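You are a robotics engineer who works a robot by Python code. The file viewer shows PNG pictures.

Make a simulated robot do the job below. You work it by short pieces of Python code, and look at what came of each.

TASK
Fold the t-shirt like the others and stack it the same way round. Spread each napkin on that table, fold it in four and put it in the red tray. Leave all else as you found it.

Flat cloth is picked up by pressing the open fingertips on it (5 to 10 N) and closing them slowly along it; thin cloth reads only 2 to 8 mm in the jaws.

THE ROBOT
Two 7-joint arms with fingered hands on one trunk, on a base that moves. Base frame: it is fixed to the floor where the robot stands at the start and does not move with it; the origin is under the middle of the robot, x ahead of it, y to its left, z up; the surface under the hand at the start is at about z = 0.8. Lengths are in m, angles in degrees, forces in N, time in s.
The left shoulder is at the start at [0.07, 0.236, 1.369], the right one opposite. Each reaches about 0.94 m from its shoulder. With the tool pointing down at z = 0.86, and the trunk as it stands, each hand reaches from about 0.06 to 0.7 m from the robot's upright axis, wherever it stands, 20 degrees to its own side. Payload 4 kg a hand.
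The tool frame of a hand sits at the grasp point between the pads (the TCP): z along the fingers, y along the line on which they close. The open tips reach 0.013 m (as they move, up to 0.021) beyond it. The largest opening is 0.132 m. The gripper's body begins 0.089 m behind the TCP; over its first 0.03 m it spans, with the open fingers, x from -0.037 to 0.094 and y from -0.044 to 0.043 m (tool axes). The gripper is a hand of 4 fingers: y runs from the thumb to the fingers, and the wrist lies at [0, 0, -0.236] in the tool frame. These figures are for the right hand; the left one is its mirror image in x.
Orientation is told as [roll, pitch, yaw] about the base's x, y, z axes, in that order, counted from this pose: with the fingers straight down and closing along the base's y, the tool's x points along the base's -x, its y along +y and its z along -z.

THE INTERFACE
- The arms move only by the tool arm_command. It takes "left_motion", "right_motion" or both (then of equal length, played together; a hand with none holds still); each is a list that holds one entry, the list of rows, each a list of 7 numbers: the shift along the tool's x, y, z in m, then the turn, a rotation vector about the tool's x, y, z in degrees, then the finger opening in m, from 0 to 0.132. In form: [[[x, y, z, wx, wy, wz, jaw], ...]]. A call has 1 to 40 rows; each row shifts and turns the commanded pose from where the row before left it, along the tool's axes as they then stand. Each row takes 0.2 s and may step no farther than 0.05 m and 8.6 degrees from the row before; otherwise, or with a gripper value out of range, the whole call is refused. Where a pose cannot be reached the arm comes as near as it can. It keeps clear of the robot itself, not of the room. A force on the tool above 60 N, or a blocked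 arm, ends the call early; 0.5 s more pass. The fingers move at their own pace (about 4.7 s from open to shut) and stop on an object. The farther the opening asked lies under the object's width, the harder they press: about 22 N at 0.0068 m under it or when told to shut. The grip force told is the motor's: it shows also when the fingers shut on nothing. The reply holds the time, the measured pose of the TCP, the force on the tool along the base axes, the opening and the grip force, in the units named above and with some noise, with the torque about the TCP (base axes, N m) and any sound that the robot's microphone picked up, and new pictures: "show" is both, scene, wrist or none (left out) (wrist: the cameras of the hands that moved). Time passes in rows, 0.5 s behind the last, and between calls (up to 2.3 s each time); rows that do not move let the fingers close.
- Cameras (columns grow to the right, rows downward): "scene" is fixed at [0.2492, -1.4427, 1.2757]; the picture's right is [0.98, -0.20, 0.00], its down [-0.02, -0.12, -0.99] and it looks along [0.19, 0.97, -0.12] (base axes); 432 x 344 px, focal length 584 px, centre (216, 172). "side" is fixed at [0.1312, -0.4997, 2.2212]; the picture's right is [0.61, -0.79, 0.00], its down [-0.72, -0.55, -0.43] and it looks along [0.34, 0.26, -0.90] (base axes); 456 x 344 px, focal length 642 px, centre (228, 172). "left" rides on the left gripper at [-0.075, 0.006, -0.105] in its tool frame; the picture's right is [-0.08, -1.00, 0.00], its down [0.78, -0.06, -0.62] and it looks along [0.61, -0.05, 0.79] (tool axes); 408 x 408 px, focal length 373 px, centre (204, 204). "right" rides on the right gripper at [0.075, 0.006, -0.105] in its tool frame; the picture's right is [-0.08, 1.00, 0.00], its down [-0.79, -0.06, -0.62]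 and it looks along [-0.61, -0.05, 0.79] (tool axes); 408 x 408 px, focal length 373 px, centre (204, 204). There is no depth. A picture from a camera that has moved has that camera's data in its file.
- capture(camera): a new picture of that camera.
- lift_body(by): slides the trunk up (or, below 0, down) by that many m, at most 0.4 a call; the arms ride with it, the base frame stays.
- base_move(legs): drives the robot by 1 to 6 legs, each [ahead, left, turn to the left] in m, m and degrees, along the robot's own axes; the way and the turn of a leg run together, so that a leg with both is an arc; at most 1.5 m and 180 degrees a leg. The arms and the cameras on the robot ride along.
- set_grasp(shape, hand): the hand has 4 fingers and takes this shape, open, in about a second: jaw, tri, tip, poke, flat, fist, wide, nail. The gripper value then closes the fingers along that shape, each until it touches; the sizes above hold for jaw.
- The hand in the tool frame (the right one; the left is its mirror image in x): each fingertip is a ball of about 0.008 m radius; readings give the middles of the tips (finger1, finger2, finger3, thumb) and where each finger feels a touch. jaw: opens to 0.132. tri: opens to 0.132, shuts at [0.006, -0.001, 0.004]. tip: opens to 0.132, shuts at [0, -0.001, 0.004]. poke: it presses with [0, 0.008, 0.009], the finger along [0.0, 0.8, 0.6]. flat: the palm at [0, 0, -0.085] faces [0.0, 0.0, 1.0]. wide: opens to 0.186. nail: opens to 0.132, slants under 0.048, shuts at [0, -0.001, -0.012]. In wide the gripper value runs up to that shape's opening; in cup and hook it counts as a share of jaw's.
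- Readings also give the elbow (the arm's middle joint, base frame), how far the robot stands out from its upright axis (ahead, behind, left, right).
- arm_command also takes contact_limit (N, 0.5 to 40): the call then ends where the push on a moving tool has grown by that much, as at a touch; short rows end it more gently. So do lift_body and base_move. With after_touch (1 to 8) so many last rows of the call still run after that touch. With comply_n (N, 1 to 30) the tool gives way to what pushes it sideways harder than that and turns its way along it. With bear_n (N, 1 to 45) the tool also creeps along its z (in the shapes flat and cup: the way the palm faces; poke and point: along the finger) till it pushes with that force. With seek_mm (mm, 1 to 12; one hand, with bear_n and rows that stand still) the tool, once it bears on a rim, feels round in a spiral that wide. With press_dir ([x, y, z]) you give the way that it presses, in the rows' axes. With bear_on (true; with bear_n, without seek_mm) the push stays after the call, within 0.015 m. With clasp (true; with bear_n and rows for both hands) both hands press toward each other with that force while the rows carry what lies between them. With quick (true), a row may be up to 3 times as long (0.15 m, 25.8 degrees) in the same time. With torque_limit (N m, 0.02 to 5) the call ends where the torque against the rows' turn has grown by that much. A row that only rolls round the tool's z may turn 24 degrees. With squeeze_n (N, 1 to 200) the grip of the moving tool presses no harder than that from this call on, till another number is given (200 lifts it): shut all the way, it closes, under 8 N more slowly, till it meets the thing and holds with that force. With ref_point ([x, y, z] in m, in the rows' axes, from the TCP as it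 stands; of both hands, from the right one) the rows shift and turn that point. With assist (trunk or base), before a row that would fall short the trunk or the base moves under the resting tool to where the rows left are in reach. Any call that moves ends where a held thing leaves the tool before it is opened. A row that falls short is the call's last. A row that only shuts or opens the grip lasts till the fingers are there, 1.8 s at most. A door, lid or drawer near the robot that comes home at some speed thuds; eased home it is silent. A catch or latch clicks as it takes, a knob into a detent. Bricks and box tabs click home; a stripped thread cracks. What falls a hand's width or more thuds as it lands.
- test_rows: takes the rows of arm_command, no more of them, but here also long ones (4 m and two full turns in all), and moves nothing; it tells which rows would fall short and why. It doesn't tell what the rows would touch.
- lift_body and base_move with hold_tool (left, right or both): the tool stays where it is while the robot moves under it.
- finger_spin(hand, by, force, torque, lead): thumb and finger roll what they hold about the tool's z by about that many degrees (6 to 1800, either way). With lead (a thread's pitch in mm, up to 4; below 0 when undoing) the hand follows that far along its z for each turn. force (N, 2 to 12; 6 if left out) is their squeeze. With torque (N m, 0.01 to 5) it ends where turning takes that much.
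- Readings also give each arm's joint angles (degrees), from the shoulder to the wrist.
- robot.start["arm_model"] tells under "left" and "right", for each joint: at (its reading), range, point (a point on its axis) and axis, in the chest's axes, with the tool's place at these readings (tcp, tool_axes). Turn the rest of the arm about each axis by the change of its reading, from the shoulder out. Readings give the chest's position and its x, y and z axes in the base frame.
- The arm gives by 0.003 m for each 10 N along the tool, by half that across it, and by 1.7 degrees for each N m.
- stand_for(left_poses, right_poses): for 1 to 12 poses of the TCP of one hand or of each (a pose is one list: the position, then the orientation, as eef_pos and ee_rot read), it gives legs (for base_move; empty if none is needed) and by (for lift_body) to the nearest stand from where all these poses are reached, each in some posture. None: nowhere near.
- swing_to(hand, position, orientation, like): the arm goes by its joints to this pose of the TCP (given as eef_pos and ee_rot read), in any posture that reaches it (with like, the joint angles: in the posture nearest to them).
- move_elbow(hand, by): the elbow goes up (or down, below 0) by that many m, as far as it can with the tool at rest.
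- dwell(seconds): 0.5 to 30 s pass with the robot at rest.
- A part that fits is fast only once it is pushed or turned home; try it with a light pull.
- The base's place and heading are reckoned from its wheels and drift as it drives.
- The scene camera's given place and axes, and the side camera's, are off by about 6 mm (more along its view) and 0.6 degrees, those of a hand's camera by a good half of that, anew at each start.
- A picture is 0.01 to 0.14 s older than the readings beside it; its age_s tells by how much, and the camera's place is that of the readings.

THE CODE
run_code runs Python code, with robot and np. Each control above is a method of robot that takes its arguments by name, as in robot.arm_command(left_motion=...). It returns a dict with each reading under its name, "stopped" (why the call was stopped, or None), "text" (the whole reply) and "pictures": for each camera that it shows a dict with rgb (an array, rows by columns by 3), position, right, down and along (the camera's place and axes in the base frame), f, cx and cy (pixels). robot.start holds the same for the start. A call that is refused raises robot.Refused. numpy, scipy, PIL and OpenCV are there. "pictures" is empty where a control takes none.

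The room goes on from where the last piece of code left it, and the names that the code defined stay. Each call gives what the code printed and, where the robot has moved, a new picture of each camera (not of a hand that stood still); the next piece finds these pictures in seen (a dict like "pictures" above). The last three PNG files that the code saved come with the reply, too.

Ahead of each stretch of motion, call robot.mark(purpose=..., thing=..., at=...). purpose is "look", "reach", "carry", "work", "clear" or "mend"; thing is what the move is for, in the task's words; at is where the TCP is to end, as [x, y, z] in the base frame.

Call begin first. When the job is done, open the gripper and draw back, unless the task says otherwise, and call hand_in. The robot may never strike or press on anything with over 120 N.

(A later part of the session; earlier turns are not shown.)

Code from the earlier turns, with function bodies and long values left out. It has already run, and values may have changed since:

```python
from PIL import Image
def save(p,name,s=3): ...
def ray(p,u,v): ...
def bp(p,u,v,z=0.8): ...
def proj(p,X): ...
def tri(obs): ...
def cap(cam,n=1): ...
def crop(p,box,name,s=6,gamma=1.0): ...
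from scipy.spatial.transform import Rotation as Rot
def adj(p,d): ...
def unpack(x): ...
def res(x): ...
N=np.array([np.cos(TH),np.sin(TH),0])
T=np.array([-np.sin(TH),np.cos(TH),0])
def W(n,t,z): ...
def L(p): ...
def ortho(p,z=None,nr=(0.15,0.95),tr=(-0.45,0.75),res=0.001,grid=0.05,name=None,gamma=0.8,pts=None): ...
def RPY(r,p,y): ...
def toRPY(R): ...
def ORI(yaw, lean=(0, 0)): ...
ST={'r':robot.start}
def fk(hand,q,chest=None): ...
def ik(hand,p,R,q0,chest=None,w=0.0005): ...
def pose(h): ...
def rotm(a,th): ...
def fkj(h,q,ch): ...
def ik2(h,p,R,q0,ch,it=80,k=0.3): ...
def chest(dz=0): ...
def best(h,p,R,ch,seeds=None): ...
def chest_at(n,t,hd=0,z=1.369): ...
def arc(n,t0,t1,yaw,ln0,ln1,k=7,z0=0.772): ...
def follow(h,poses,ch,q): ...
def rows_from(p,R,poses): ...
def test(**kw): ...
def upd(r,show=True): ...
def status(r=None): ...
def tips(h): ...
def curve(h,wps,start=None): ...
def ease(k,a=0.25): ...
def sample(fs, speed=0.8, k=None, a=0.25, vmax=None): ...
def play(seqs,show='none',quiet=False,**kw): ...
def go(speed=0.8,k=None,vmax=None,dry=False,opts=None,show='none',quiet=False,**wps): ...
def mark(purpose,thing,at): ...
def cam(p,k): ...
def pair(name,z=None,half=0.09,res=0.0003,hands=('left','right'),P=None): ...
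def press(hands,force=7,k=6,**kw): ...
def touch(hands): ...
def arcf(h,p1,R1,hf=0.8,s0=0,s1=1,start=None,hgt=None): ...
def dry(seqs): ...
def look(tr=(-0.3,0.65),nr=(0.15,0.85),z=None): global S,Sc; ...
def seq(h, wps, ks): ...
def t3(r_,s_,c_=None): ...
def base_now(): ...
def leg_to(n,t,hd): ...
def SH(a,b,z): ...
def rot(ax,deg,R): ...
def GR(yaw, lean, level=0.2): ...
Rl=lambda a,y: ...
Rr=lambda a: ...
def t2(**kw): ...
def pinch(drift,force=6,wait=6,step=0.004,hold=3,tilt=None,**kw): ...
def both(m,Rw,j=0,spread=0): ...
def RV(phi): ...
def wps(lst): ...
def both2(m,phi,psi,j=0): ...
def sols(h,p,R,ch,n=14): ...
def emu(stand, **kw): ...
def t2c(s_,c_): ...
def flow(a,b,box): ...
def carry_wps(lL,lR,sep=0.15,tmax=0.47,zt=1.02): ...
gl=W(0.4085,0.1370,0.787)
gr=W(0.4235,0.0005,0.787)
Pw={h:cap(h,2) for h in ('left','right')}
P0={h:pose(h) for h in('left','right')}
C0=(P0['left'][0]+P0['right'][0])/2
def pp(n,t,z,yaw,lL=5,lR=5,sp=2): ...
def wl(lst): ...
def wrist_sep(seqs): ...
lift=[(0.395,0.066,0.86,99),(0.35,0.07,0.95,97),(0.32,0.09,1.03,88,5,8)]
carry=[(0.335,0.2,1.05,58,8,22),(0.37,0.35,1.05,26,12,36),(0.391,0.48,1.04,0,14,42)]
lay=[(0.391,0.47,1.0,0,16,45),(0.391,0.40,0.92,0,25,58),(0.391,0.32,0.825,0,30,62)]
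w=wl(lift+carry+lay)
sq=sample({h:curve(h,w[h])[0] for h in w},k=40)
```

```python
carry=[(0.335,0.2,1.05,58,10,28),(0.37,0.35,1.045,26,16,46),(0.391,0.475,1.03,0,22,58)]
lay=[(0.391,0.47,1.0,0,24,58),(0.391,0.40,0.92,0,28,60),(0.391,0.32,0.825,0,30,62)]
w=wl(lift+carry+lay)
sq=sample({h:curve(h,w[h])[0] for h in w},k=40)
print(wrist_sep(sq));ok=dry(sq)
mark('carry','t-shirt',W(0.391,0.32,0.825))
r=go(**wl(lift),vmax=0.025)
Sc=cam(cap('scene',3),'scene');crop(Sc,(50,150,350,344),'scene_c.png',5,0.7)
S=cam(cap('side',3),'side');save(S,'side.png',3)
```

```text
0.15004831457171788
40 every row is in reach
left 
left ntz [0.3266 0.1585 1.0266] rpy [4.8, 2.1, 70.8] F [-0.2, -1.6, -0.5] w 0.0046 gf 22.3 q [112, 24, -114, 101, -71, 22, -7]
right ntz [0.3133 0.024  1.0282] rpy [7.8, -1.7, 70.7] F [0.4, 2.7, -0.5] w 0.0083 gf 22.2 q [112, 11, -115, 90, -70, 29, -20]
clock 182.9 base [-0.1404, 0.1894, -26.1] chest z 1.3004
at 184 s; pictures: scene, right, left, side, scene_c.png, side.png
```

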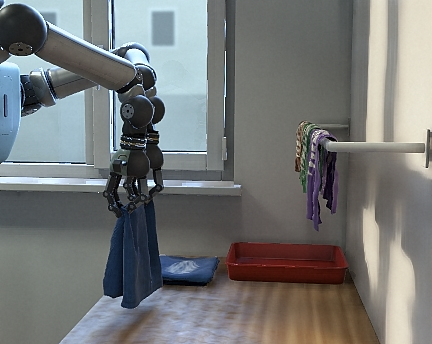

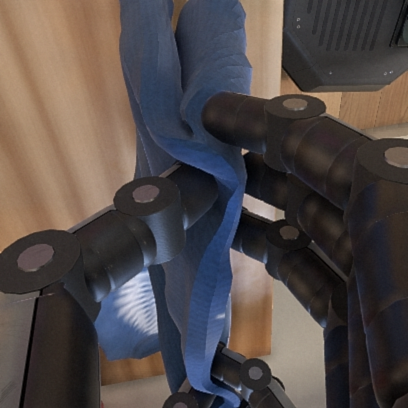

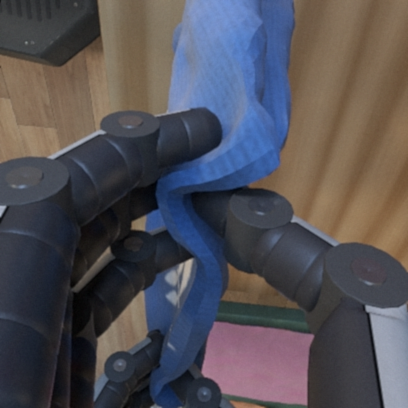

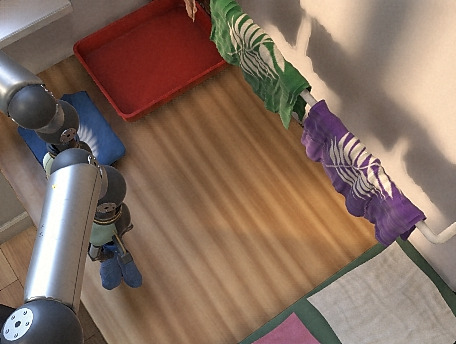

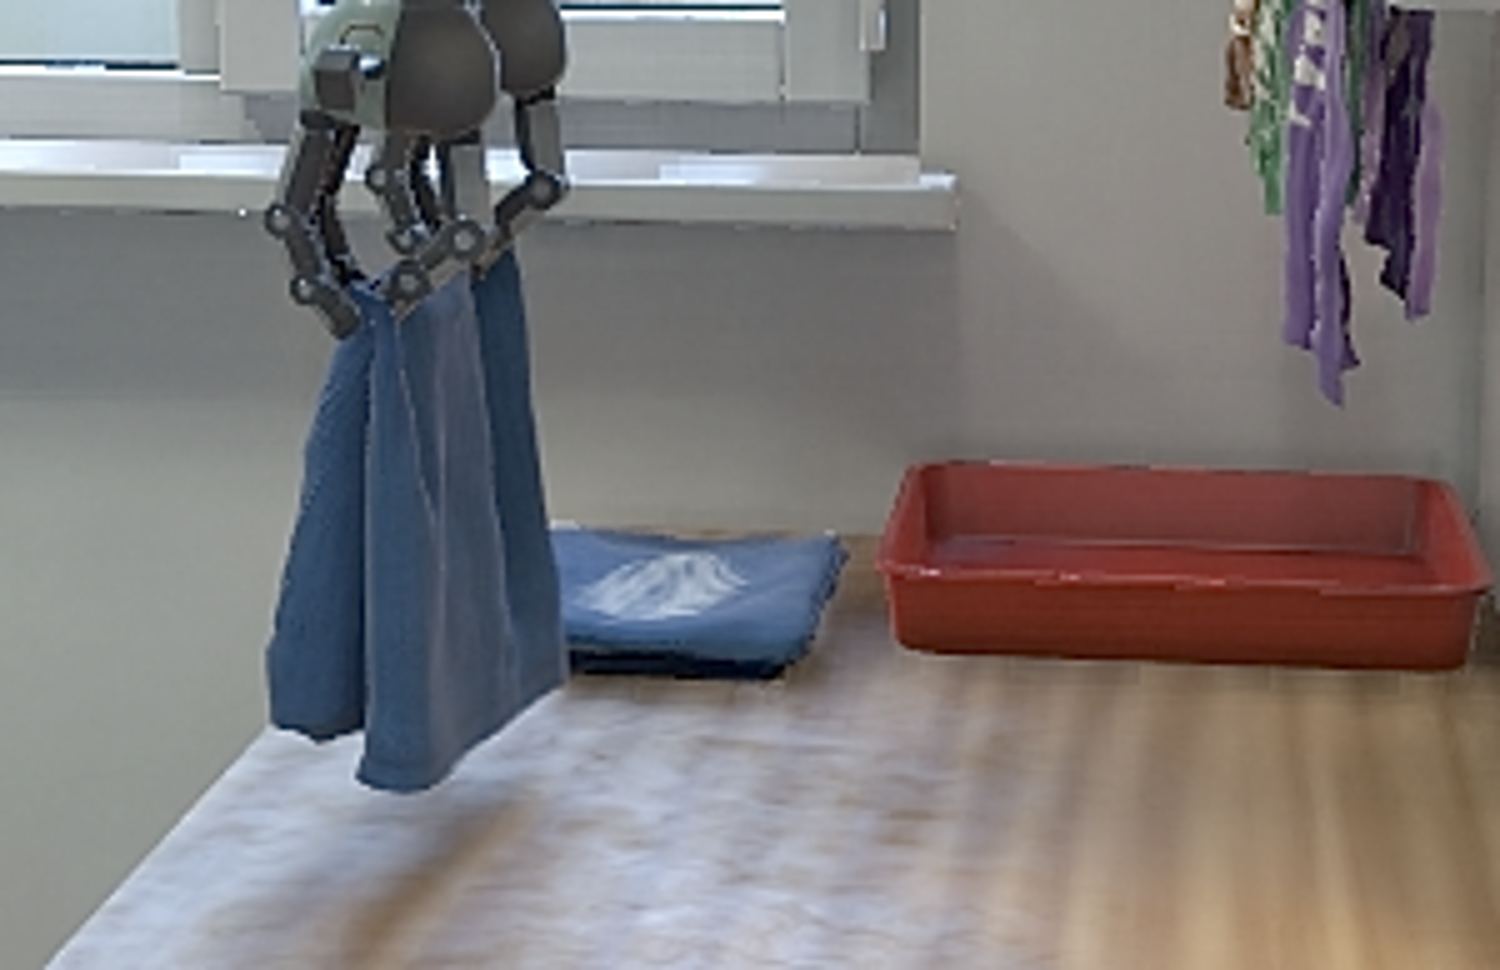

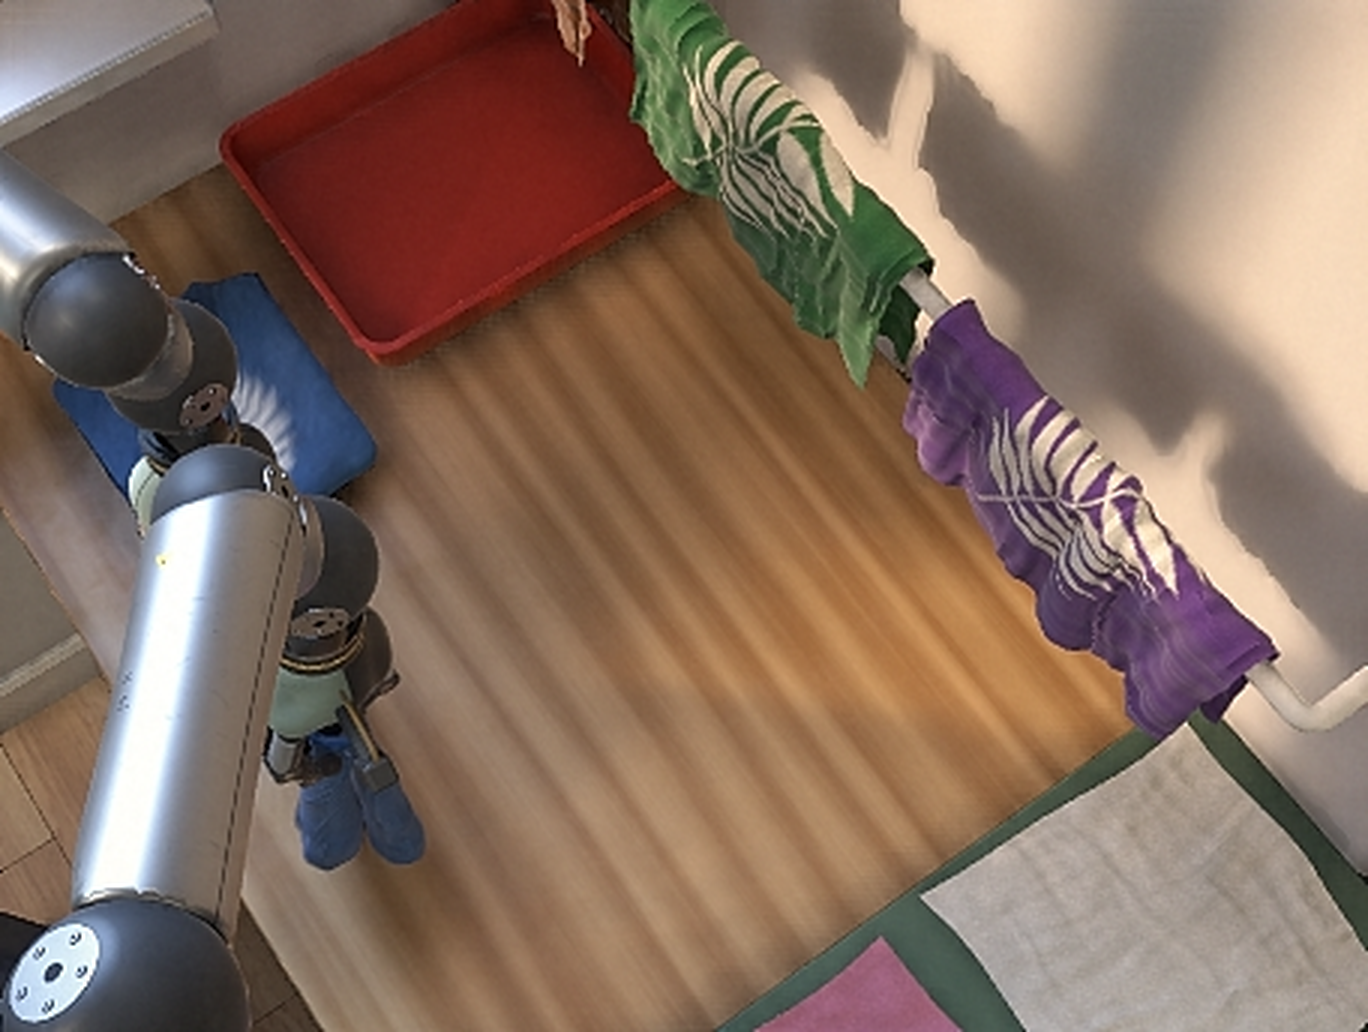

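```python
def pp(n,t,z,yaw,lL=5,lR=5,sp=3,sc=0.965):
    Rz=Rot.from_euler('z',yaw-99,degrees=True).as_matrix();out={}
    for h,ln,sg in(('left',lL,1),('right',lR,-1)):
        out[h]=(W(n,t,z)+sc*Rz@(P0[h][0]-C0),GR(yaw,sg*sp,ln),0.0)
    return out
carry=[(0.335,0.2,1.055,58,10,28),(0.37,0.35,1.05,26,18,46),(0.391,0.48,1.035,0,25,60)]
w=wl(carry);sq=sample({h:curve(h,w[h])[0] for h in w},vmax=0.028)
print(wrist_sep(sq))
if dry(sq):
    r=play(sq)
    print(ST['r']['left_elbow'] if 'left_elbow' in ST['r'] else [k for k in ST['r'] if 'elbow' in k])
    Sc=cam(cap('scene',3),'scene');crop(Sc,(50,150,350,344),'scene_c.png',5,0.7)
    S=cam(cap('side',3),'side');save(S,'side.png',3)
```

```text
0.15098793396622154
24 every row is in reach
left 
left ntz [0.4557 0.4777 1.0343] rpy [24.9, 3.2, -16.8] F [-2.0, 0.4, -0.2] w 0.002 gf 22.0 q [119, 26, -148, 77, -77, 22, -134]
right ntz [0.3268 0.4833 1.0353] rpy [59.8, -3.1, -17.1] F [2.1, -1.5, -1.4] w 0.0069 gf 21.9 q [72, -15, -83, 62, -38, 6, 58]
clock 189.4 base [-0.1404, 0.1894, -26.1] chest z 1.2998
[0.347, 0.3638, 1.434]
at 190 s; pictures: scene, right, left, side, scene_c.png, side.png
```

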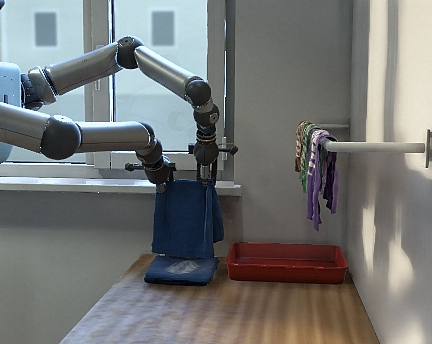

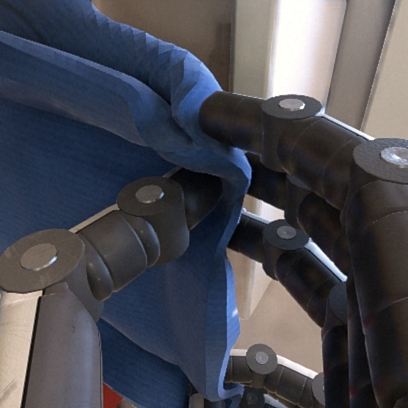

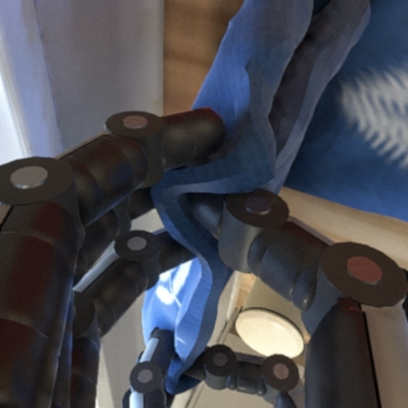

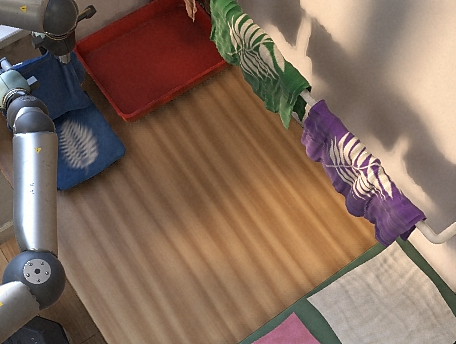

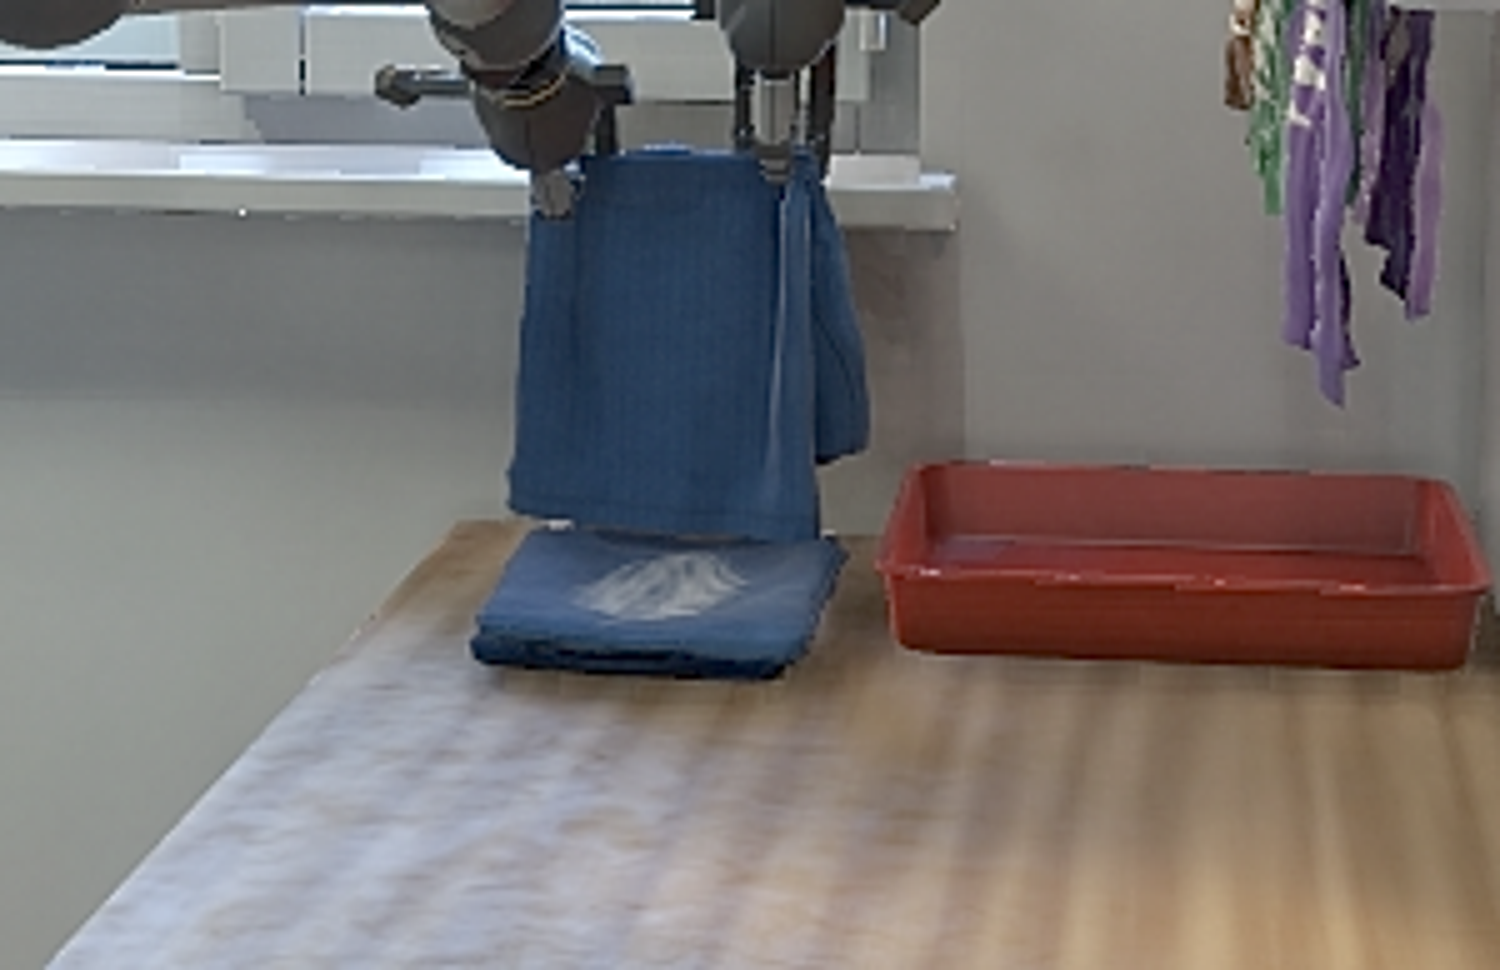

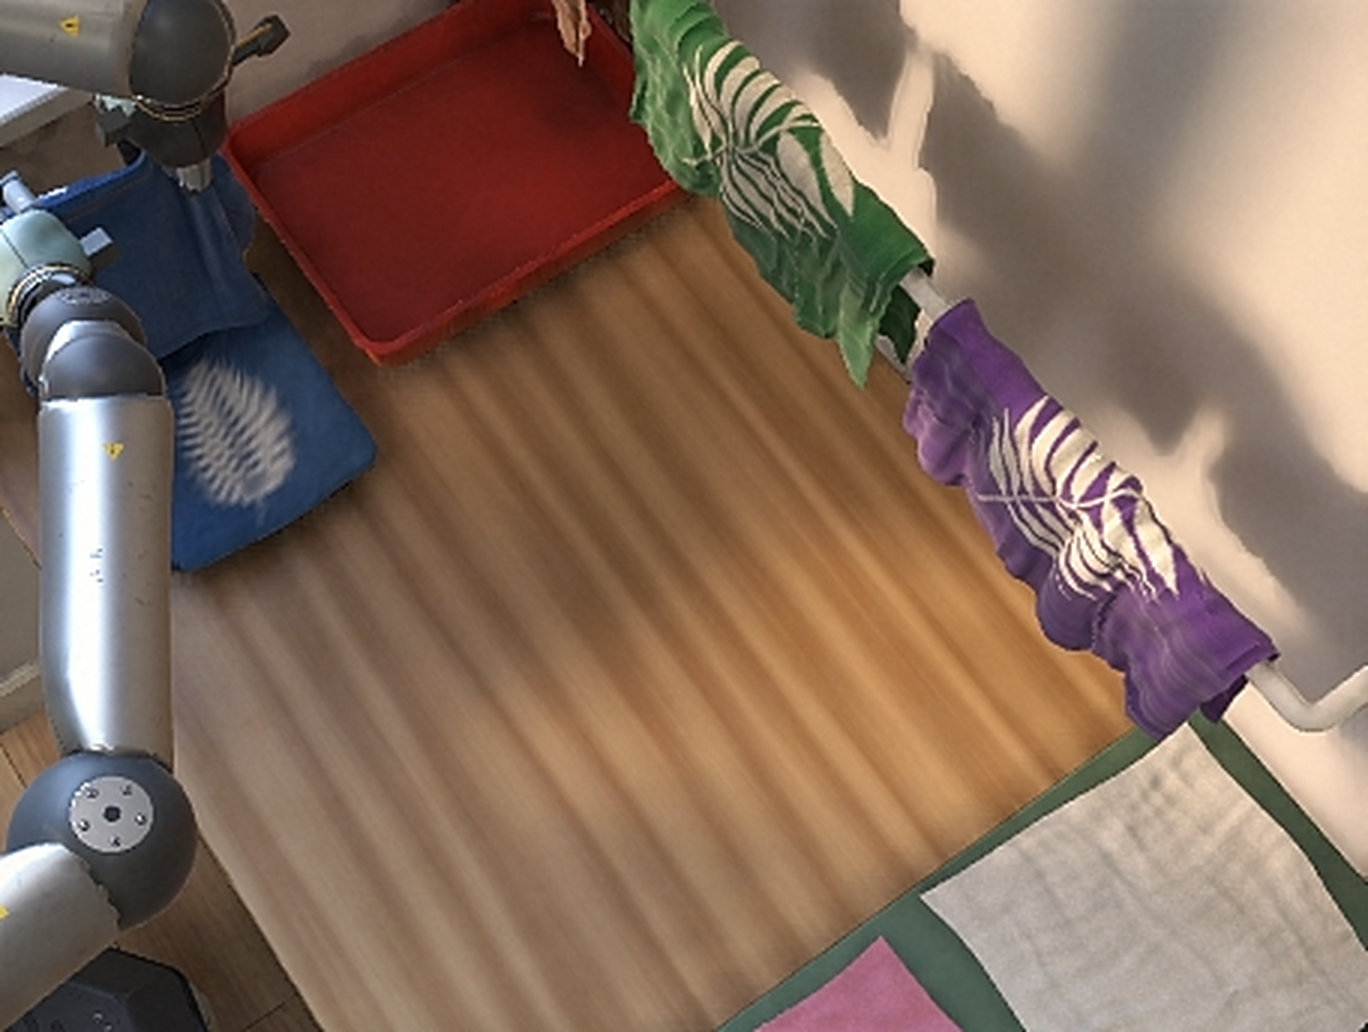

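```python
X,e=tri([(Sc,213.3,257.3),(S,89.6,104.0)]);print('hem far corner',L(X).round(3),e)
X,e=tri([(Sc,223.6,240.0),(S,85,78)]);print('collar far corner',L(X).round(3),e)
def on_t(p,u,v,t):
    o,d=ray(p,u,v);return L(o+d*(t-o@T)/(d@T))
for t in(0.46,0.48,0.5):print('hem near',on_t(Sc,152,251.5,t).round(3))
for h in('left','right'):print(h,proj(S,tips(h)[3]).round(1),proj(Sc,tips(h)[3]).round(1),L(tips(h)[3]).round(3))
crop(S,(0,20,150,200),'side.png',7,0.6)
Pw={h:cap(h,2) for h in ('left','right')}
Image.fromarray((255*(np.hstack([Pw['left']['rgb'],Pw['right']['rgb']])/255.)**0.7).astype(np.uint8)).resize((1632,816),Image.LANCZOS).save('pair.png')
```

```text
hem far corner [0.484 0.467 0.802] [array([-0.3,  0.1]), array([ 0.3, -0.3])]
collar far corner [0.509 0.513 0.846] [array([-1.1,  0.3]), array([ 1., -1.])]
hem near [0.292 0.46  0.816]
hem near [0.288 0.48  0.811]
hem near [0.284 0.5   0.805]
left [57.8 54.2] [204.7 183.7] [0.456 0.474 1.032]
right [ 4.7 80.2] [164.  182.8] [0.327 0.481 1.031]
at 190 s; pictures: side.png, pair.png
```

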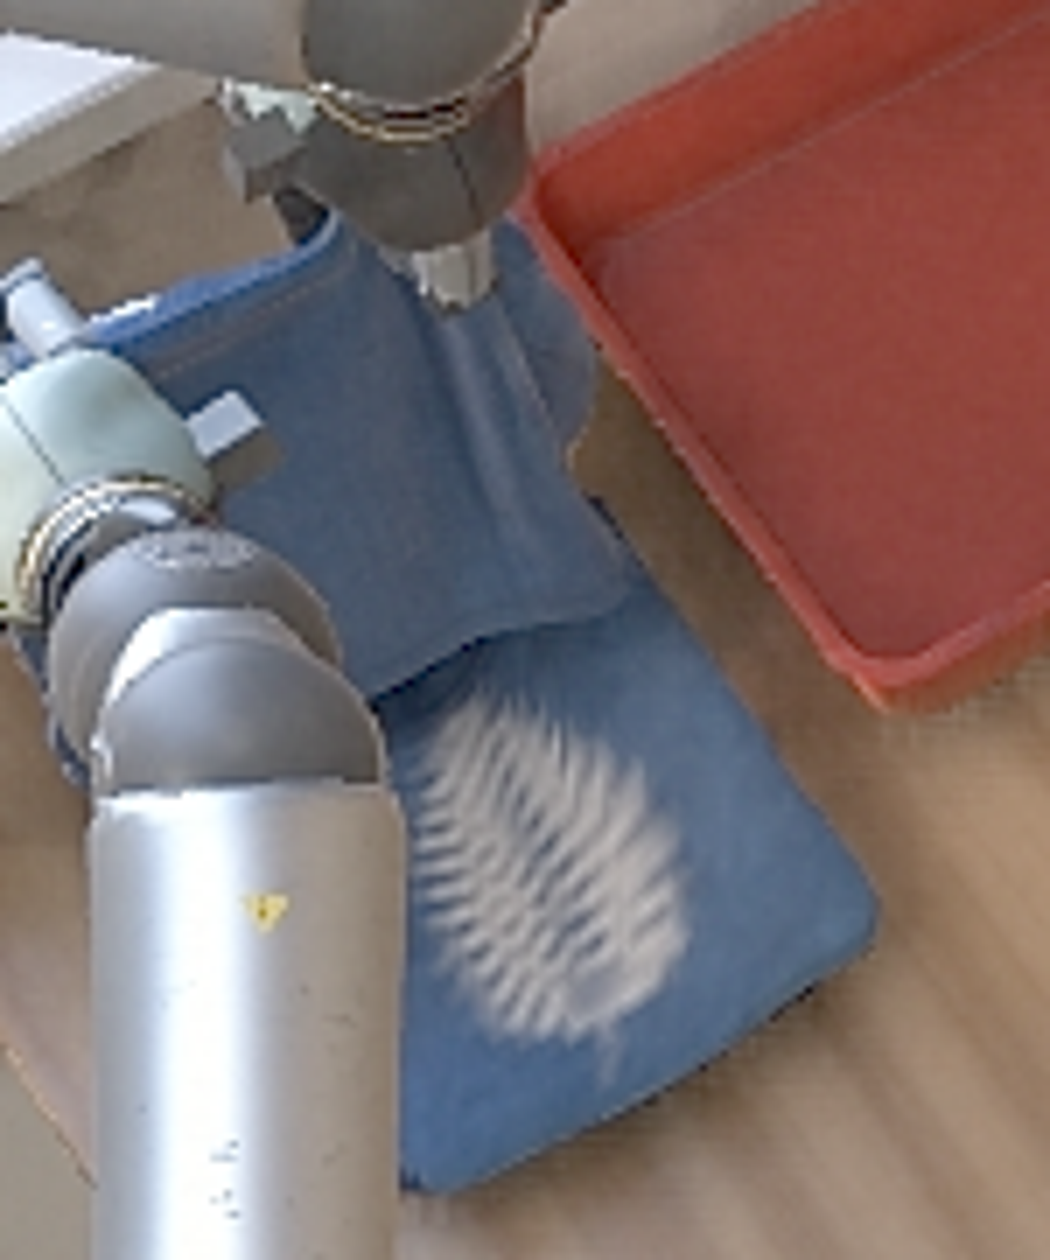

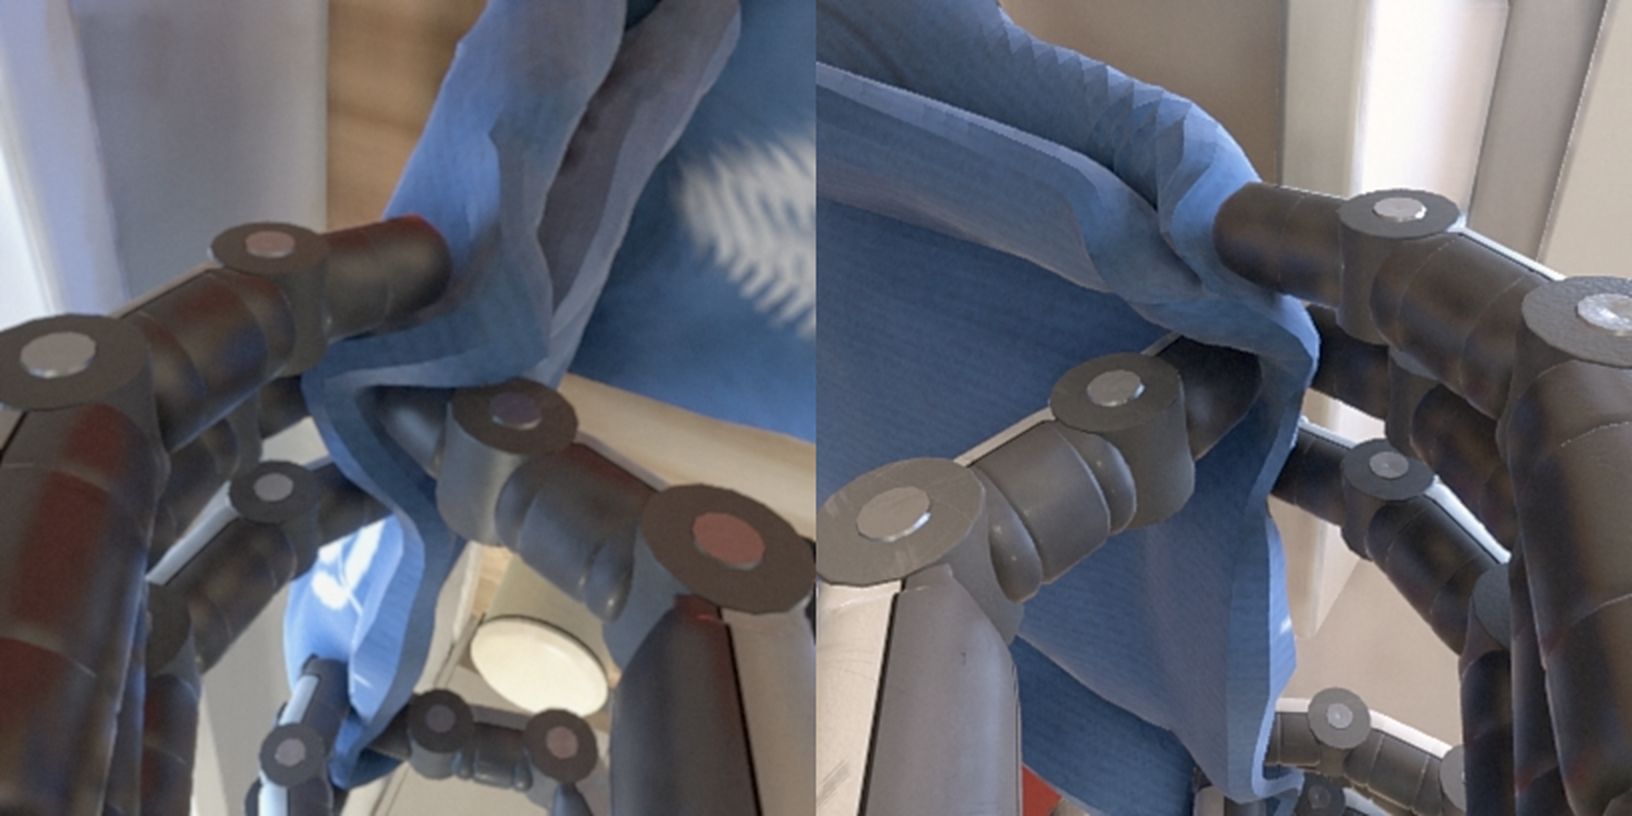

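```python
for tm,lL,lR in[(0.545,25,62),(0.545,28,70),(0.535,28,68),(0.555,30,74)]:
    lay=[(0.393,tm,1.035,0,lL,lR),(0.393,tm-0.012,1.005,0,lL,lR),(0.393,tm-0.06,0.965,0,lL+2,lR),(0.393,0.40,0.89,0,32,64),(0.393,0.32,0.825,0,32,62)]
    w=wl(lay);sq=sample({h:curve(h,w[h])[0] for h in w},vmax=0.02);print(tm,lL,lR,round(wrist_sep(sq),3));dry(sq)
    for h in('left','right'):
        q=np.array(ST['r'][h+'_joint angles'])
        for x in w[h][:1]:
            q,e,P,mg=ik2(h,x[0],x[1],q,chest(),k=0.05);print(h,q.round(),round(e,4),'elbow',L(P[3]).round(3),round(mg))
```

```text
0.545 25 62 0.188
29 right hand would fall short: row 5, 6 (row 5: joint 2 at its end (1 is at the shoulder); short by 0.006 m and 0.0 degrees; another posture of the arm reaches the last pose; with assist the robot looks for a place from which the rows are in reach)
left 
left [ 115.   35. -138.   71.  -84.   12. -145.] 0.0 elbow [0.219 0.506 1.402] 0
right [ 75. -23. -91.  47. -29.  14.  62.] 0.0488 elbow [0.163 0.018 1.22 ] 0
0.545 28 70 0.188
29 right hand would fall short: row 6 (row 6: joint 2 at its end (1 is at the shoulder); short by 0.005 m and 1.0 degrees; another posture of the arm reaches the last pose; with assist the robot looks for a place from which the rows are in reach)
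left 
left [ 115.   33. -140.   71.  -84.   11. -143.] 0.0002 elbow [0.223 0.495 1.403] 0
right [ 69. -23. -88.  47. -24.  17.  56.] 0.0156 elbow [0.153 0.02  1.19 ] 0
0.535 28 68 0.188
27 every row is in reach
left 
left [ 115.   32. -140.   72.  -84.   12. -142.] 0.0002 elbow [0.225 0.489 1.405] 0
right [ 69. -23. -86.  50. -28.  14.  55.] 0.0 elbow [0.155 0.017 1.191] 0
0.555 30 74 0.188
31 right hand would fall short: row 6, 7 (row 6: joint 2 at its end (1 is at the shoulder); short by 0.005 m and 1.0 degrees; another posture of the arm reaches the last pose; with assist the robot looks for a place from which the rows are in reach)
left 
left [ 115.   33. -141.   71.  -84.   10. -143.] 0.0004 elbow [0.224 0.493 1.403] 0
right [ 67. -23. -90.  44. -19.  20.  56.] 0.0362 elbow [0.149 0.02  1.181] 0
at 190 s; pictures: scene, side
```

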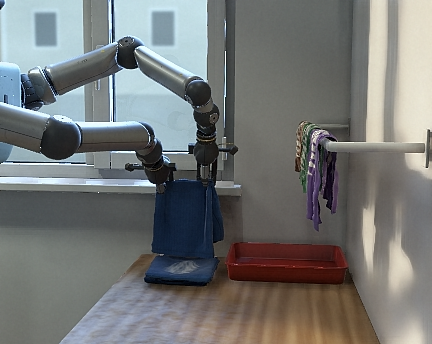

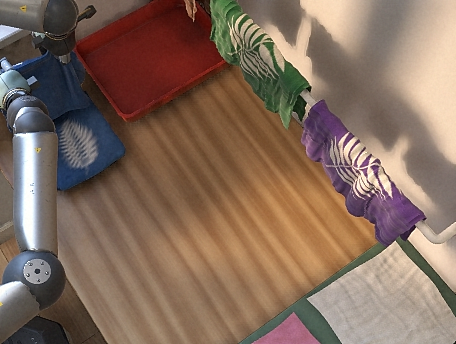

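```python
lay1=[(0.394,0.536,1.035,0,27,68),(0.394,0.519,1.007,0,27,67),(0.394,0.465,0.958,0,29,65)]
w=wl(lay1);sq=sample({h:curve(h,w[h])[0] for h in w},vmax=0.014);print(round(wrist_sep(sq),3))
if dry(sq):
    r=play(sq)
    Sc=cam(cap('scene',3),'scene');crop(Sc,(110,180,270,300),'scene_c.png',8,0.6)
    S=cam(cap('side',3),'side');crop(S,(0,20,150,200),'side.png',6,0.6)
    Pw={h:cap(h,2) for h in ('left','right')}
    Image.fromarray((255*(np.hstack([Pw['left']['rgb'],Pw['right']['rgb']])/255.)**0.7).astype(np.uint8)).resize((1632,816),Image.LANCZOS).save('pair.png')
```

```text
0.202
19 every row is in reach
left 
left ntz [0.4588 0.4608 0.9571] rpy [29.2, 3.0, -17.4] F [-3.0, 1.0, -0.1] w 0.002 gf 21.8 q [108, 22, -144, 72, -76, 14, -130]
right ntz [0.328  0.4689 0.9579] rpy [65.1, -2.7, -17.2] F [3.0, -2.2, -1.3] w 0.0059 gf 22.3 q [64, -12, -90, 58, -26, 13, 52]
clock 194.5 base [-0.1404, 0.1894, -26.1] chest z 1.2998
at 195 s; pictures: scene, right, left, side, scene_c.png, side.png, pair.png
```

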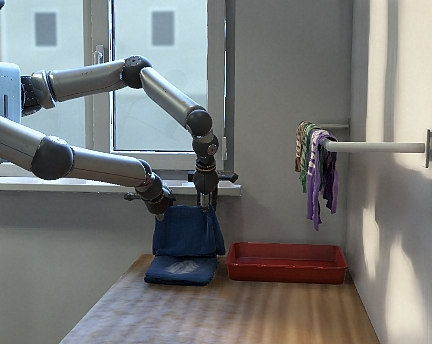

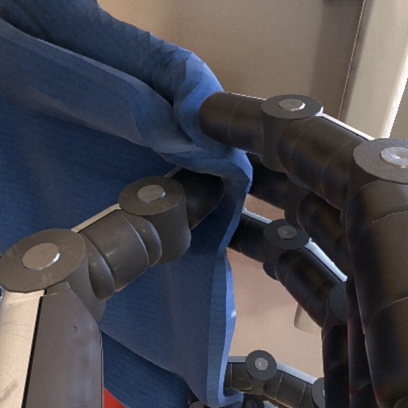

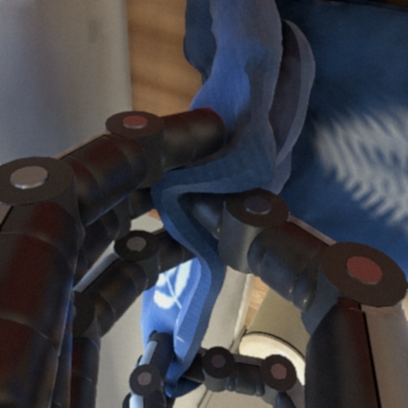

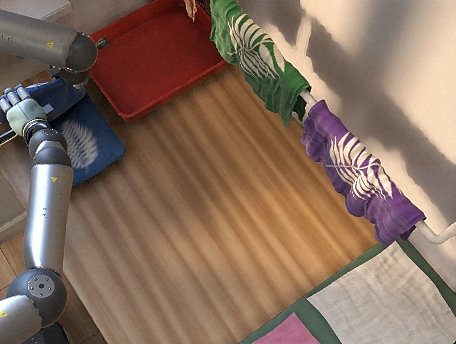

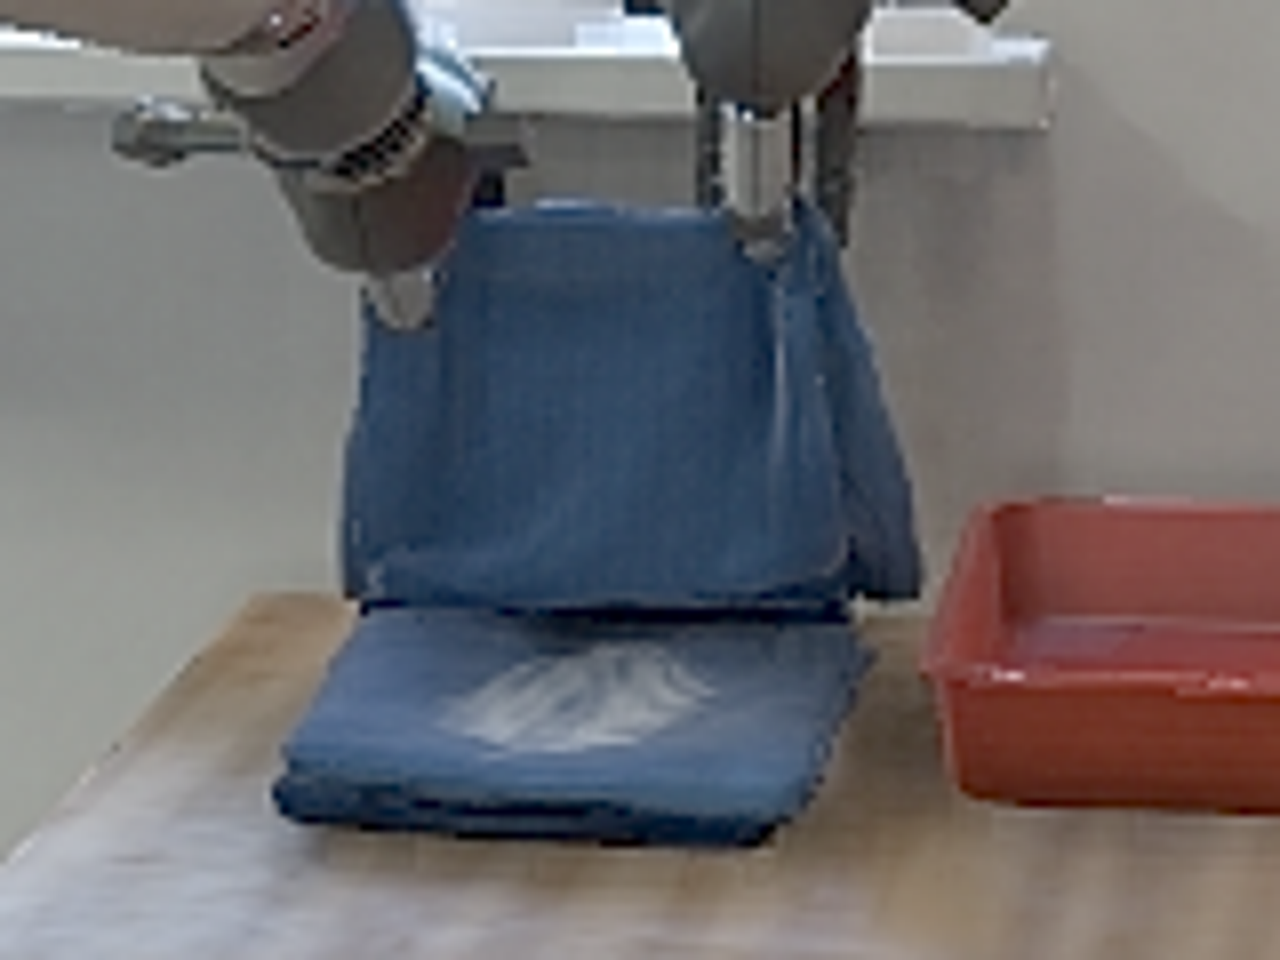

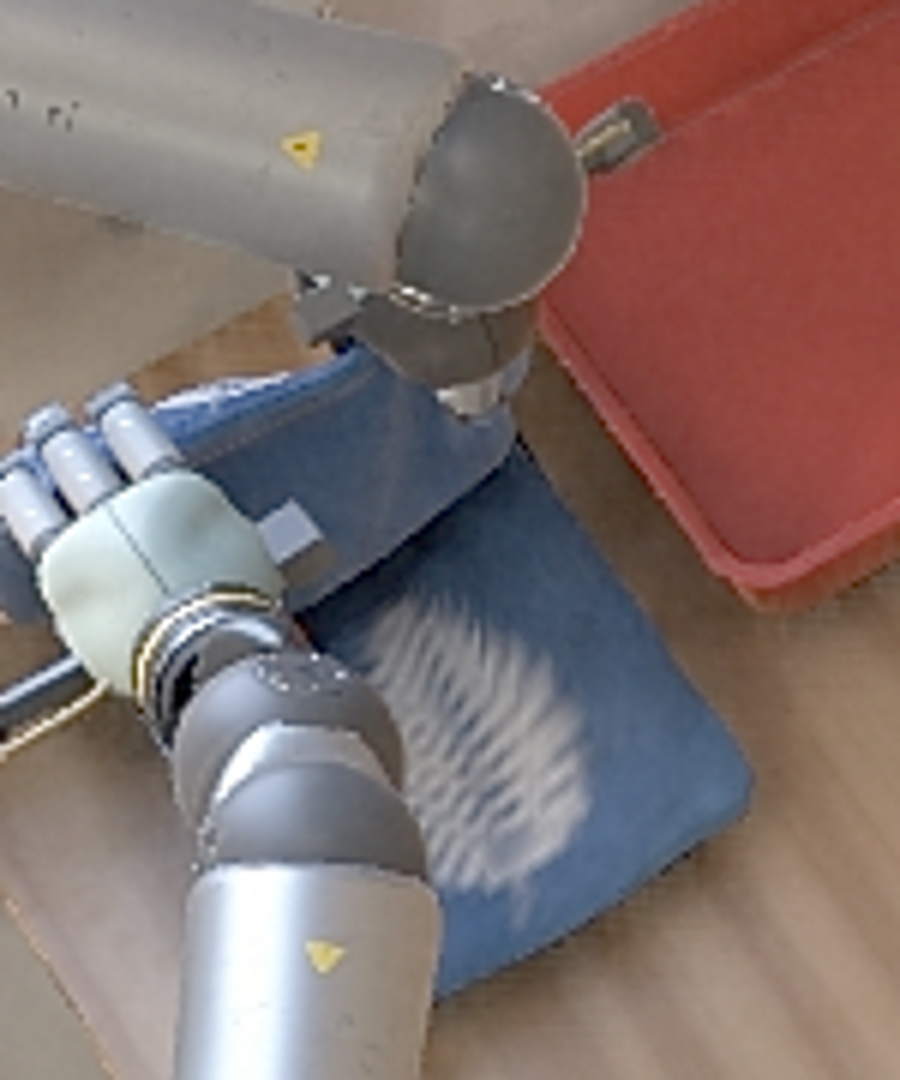

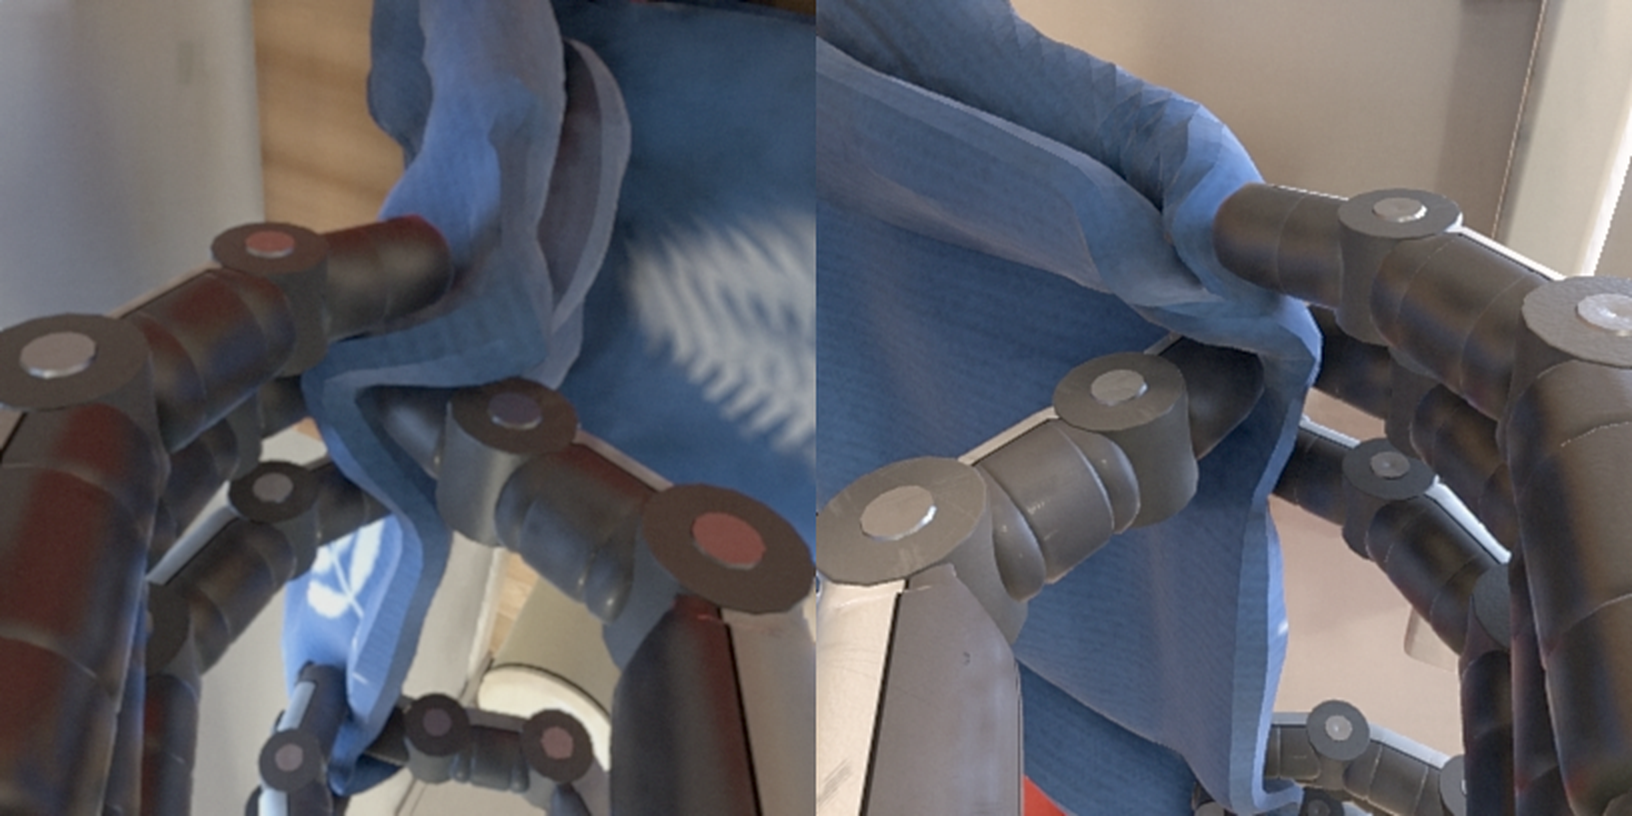

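```python
lay2=[(0.393,0.402,0.897,0,33,63,3,0.94),(0.392,0.347,0.848,0,37,62,3,0.94),(0.392,0.305,0.822,0,40,62,3,0.94)]
w=wl(lay2);sq=sample({h:curve(h,w[h])[0] for h in w},vmax=0.016);print(round(wrist_sep(sq),3))
def shots(box=(110,200,270,310),sb=(0,50,170,230)):
    global Sc,S,Pw
    Sc=cam(cap('scene',3),'scene');crop(Sc,box,'scene_c.png',8,0.6)
    S=cam(cap('side',3),'side');crop(S,sb,'side.png',6,0.6)
    Pw={h:cap(h,2) for h in ('left','right')}
    Image.fromarray((255*(np.hstack([Pw['left']['rgb'],Pw['right']['rgb']])/255.)**0.7).astype(np.uint8)).resize((1632,816),Image.LANCZOS).save('pair.png')
if dry(sq):
    r=play(sq);shots()
```

```text
0.166
17 left hand would fall short: row 14, 15, 17 (row 14: joint 3, 5 at its end (1 is at the shoulder); short by 0.007 m and 1.0 degrees; no clear posture reaches the last pose from here; it does with the base 0.071 m ahead and -0.071 to the left and the trunk moved by -0.15; it does with the tool turned by [-14.0, 4.0, 1.0] degrees about the base axes; with assist the robot looks for a place from which the rows are in reach)
left
at 195 s; pictures: scene, side
```

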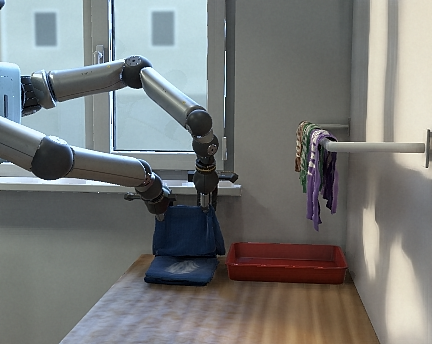

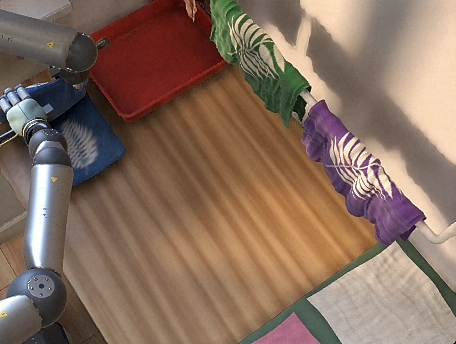

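```python
for lL in(32,29,26):
    lay2=[(0.393,0.402,0.897,0,30,62,3,0.94),(0.392,0.347,0.848,0,lL,60,3,0.94),(0.392,0.305,0.822,0,lL,58,3,0.94)]
    w=wl(lay2);sq=sample({h:curve(h,w[h])[0] for h in w},vmax=0.016);print(lL,round(wrist_sep(sq),3))
    if dry(sq):
        r=play(sq);shots();break
```

```text
32 0.176
17 every row is in reach
left 
left ntz [0.4569 0.3002 0.8219] rpy [32.1, 2.9, -17.4] F [-2.5, 1.0, 0.4] w 0.002 gf 22.6 q [80, -7, -147, 31, -78, 23, -130]
right ntz [0.3285 0.3081 0.823 ] rpy [58.3, -3.3, -17.2] F [2.6, -1.2, -0.9] w 0.0056 gf 22.4 q [59, 5, -97, 64, -24, 17, 43]
clock 198.3 base [-0.1404, 0.1894, -26.1] chest z 1.299
at 199 s; pictures: scene, right, left, side, scene_c.png, side.png, pair.png
```

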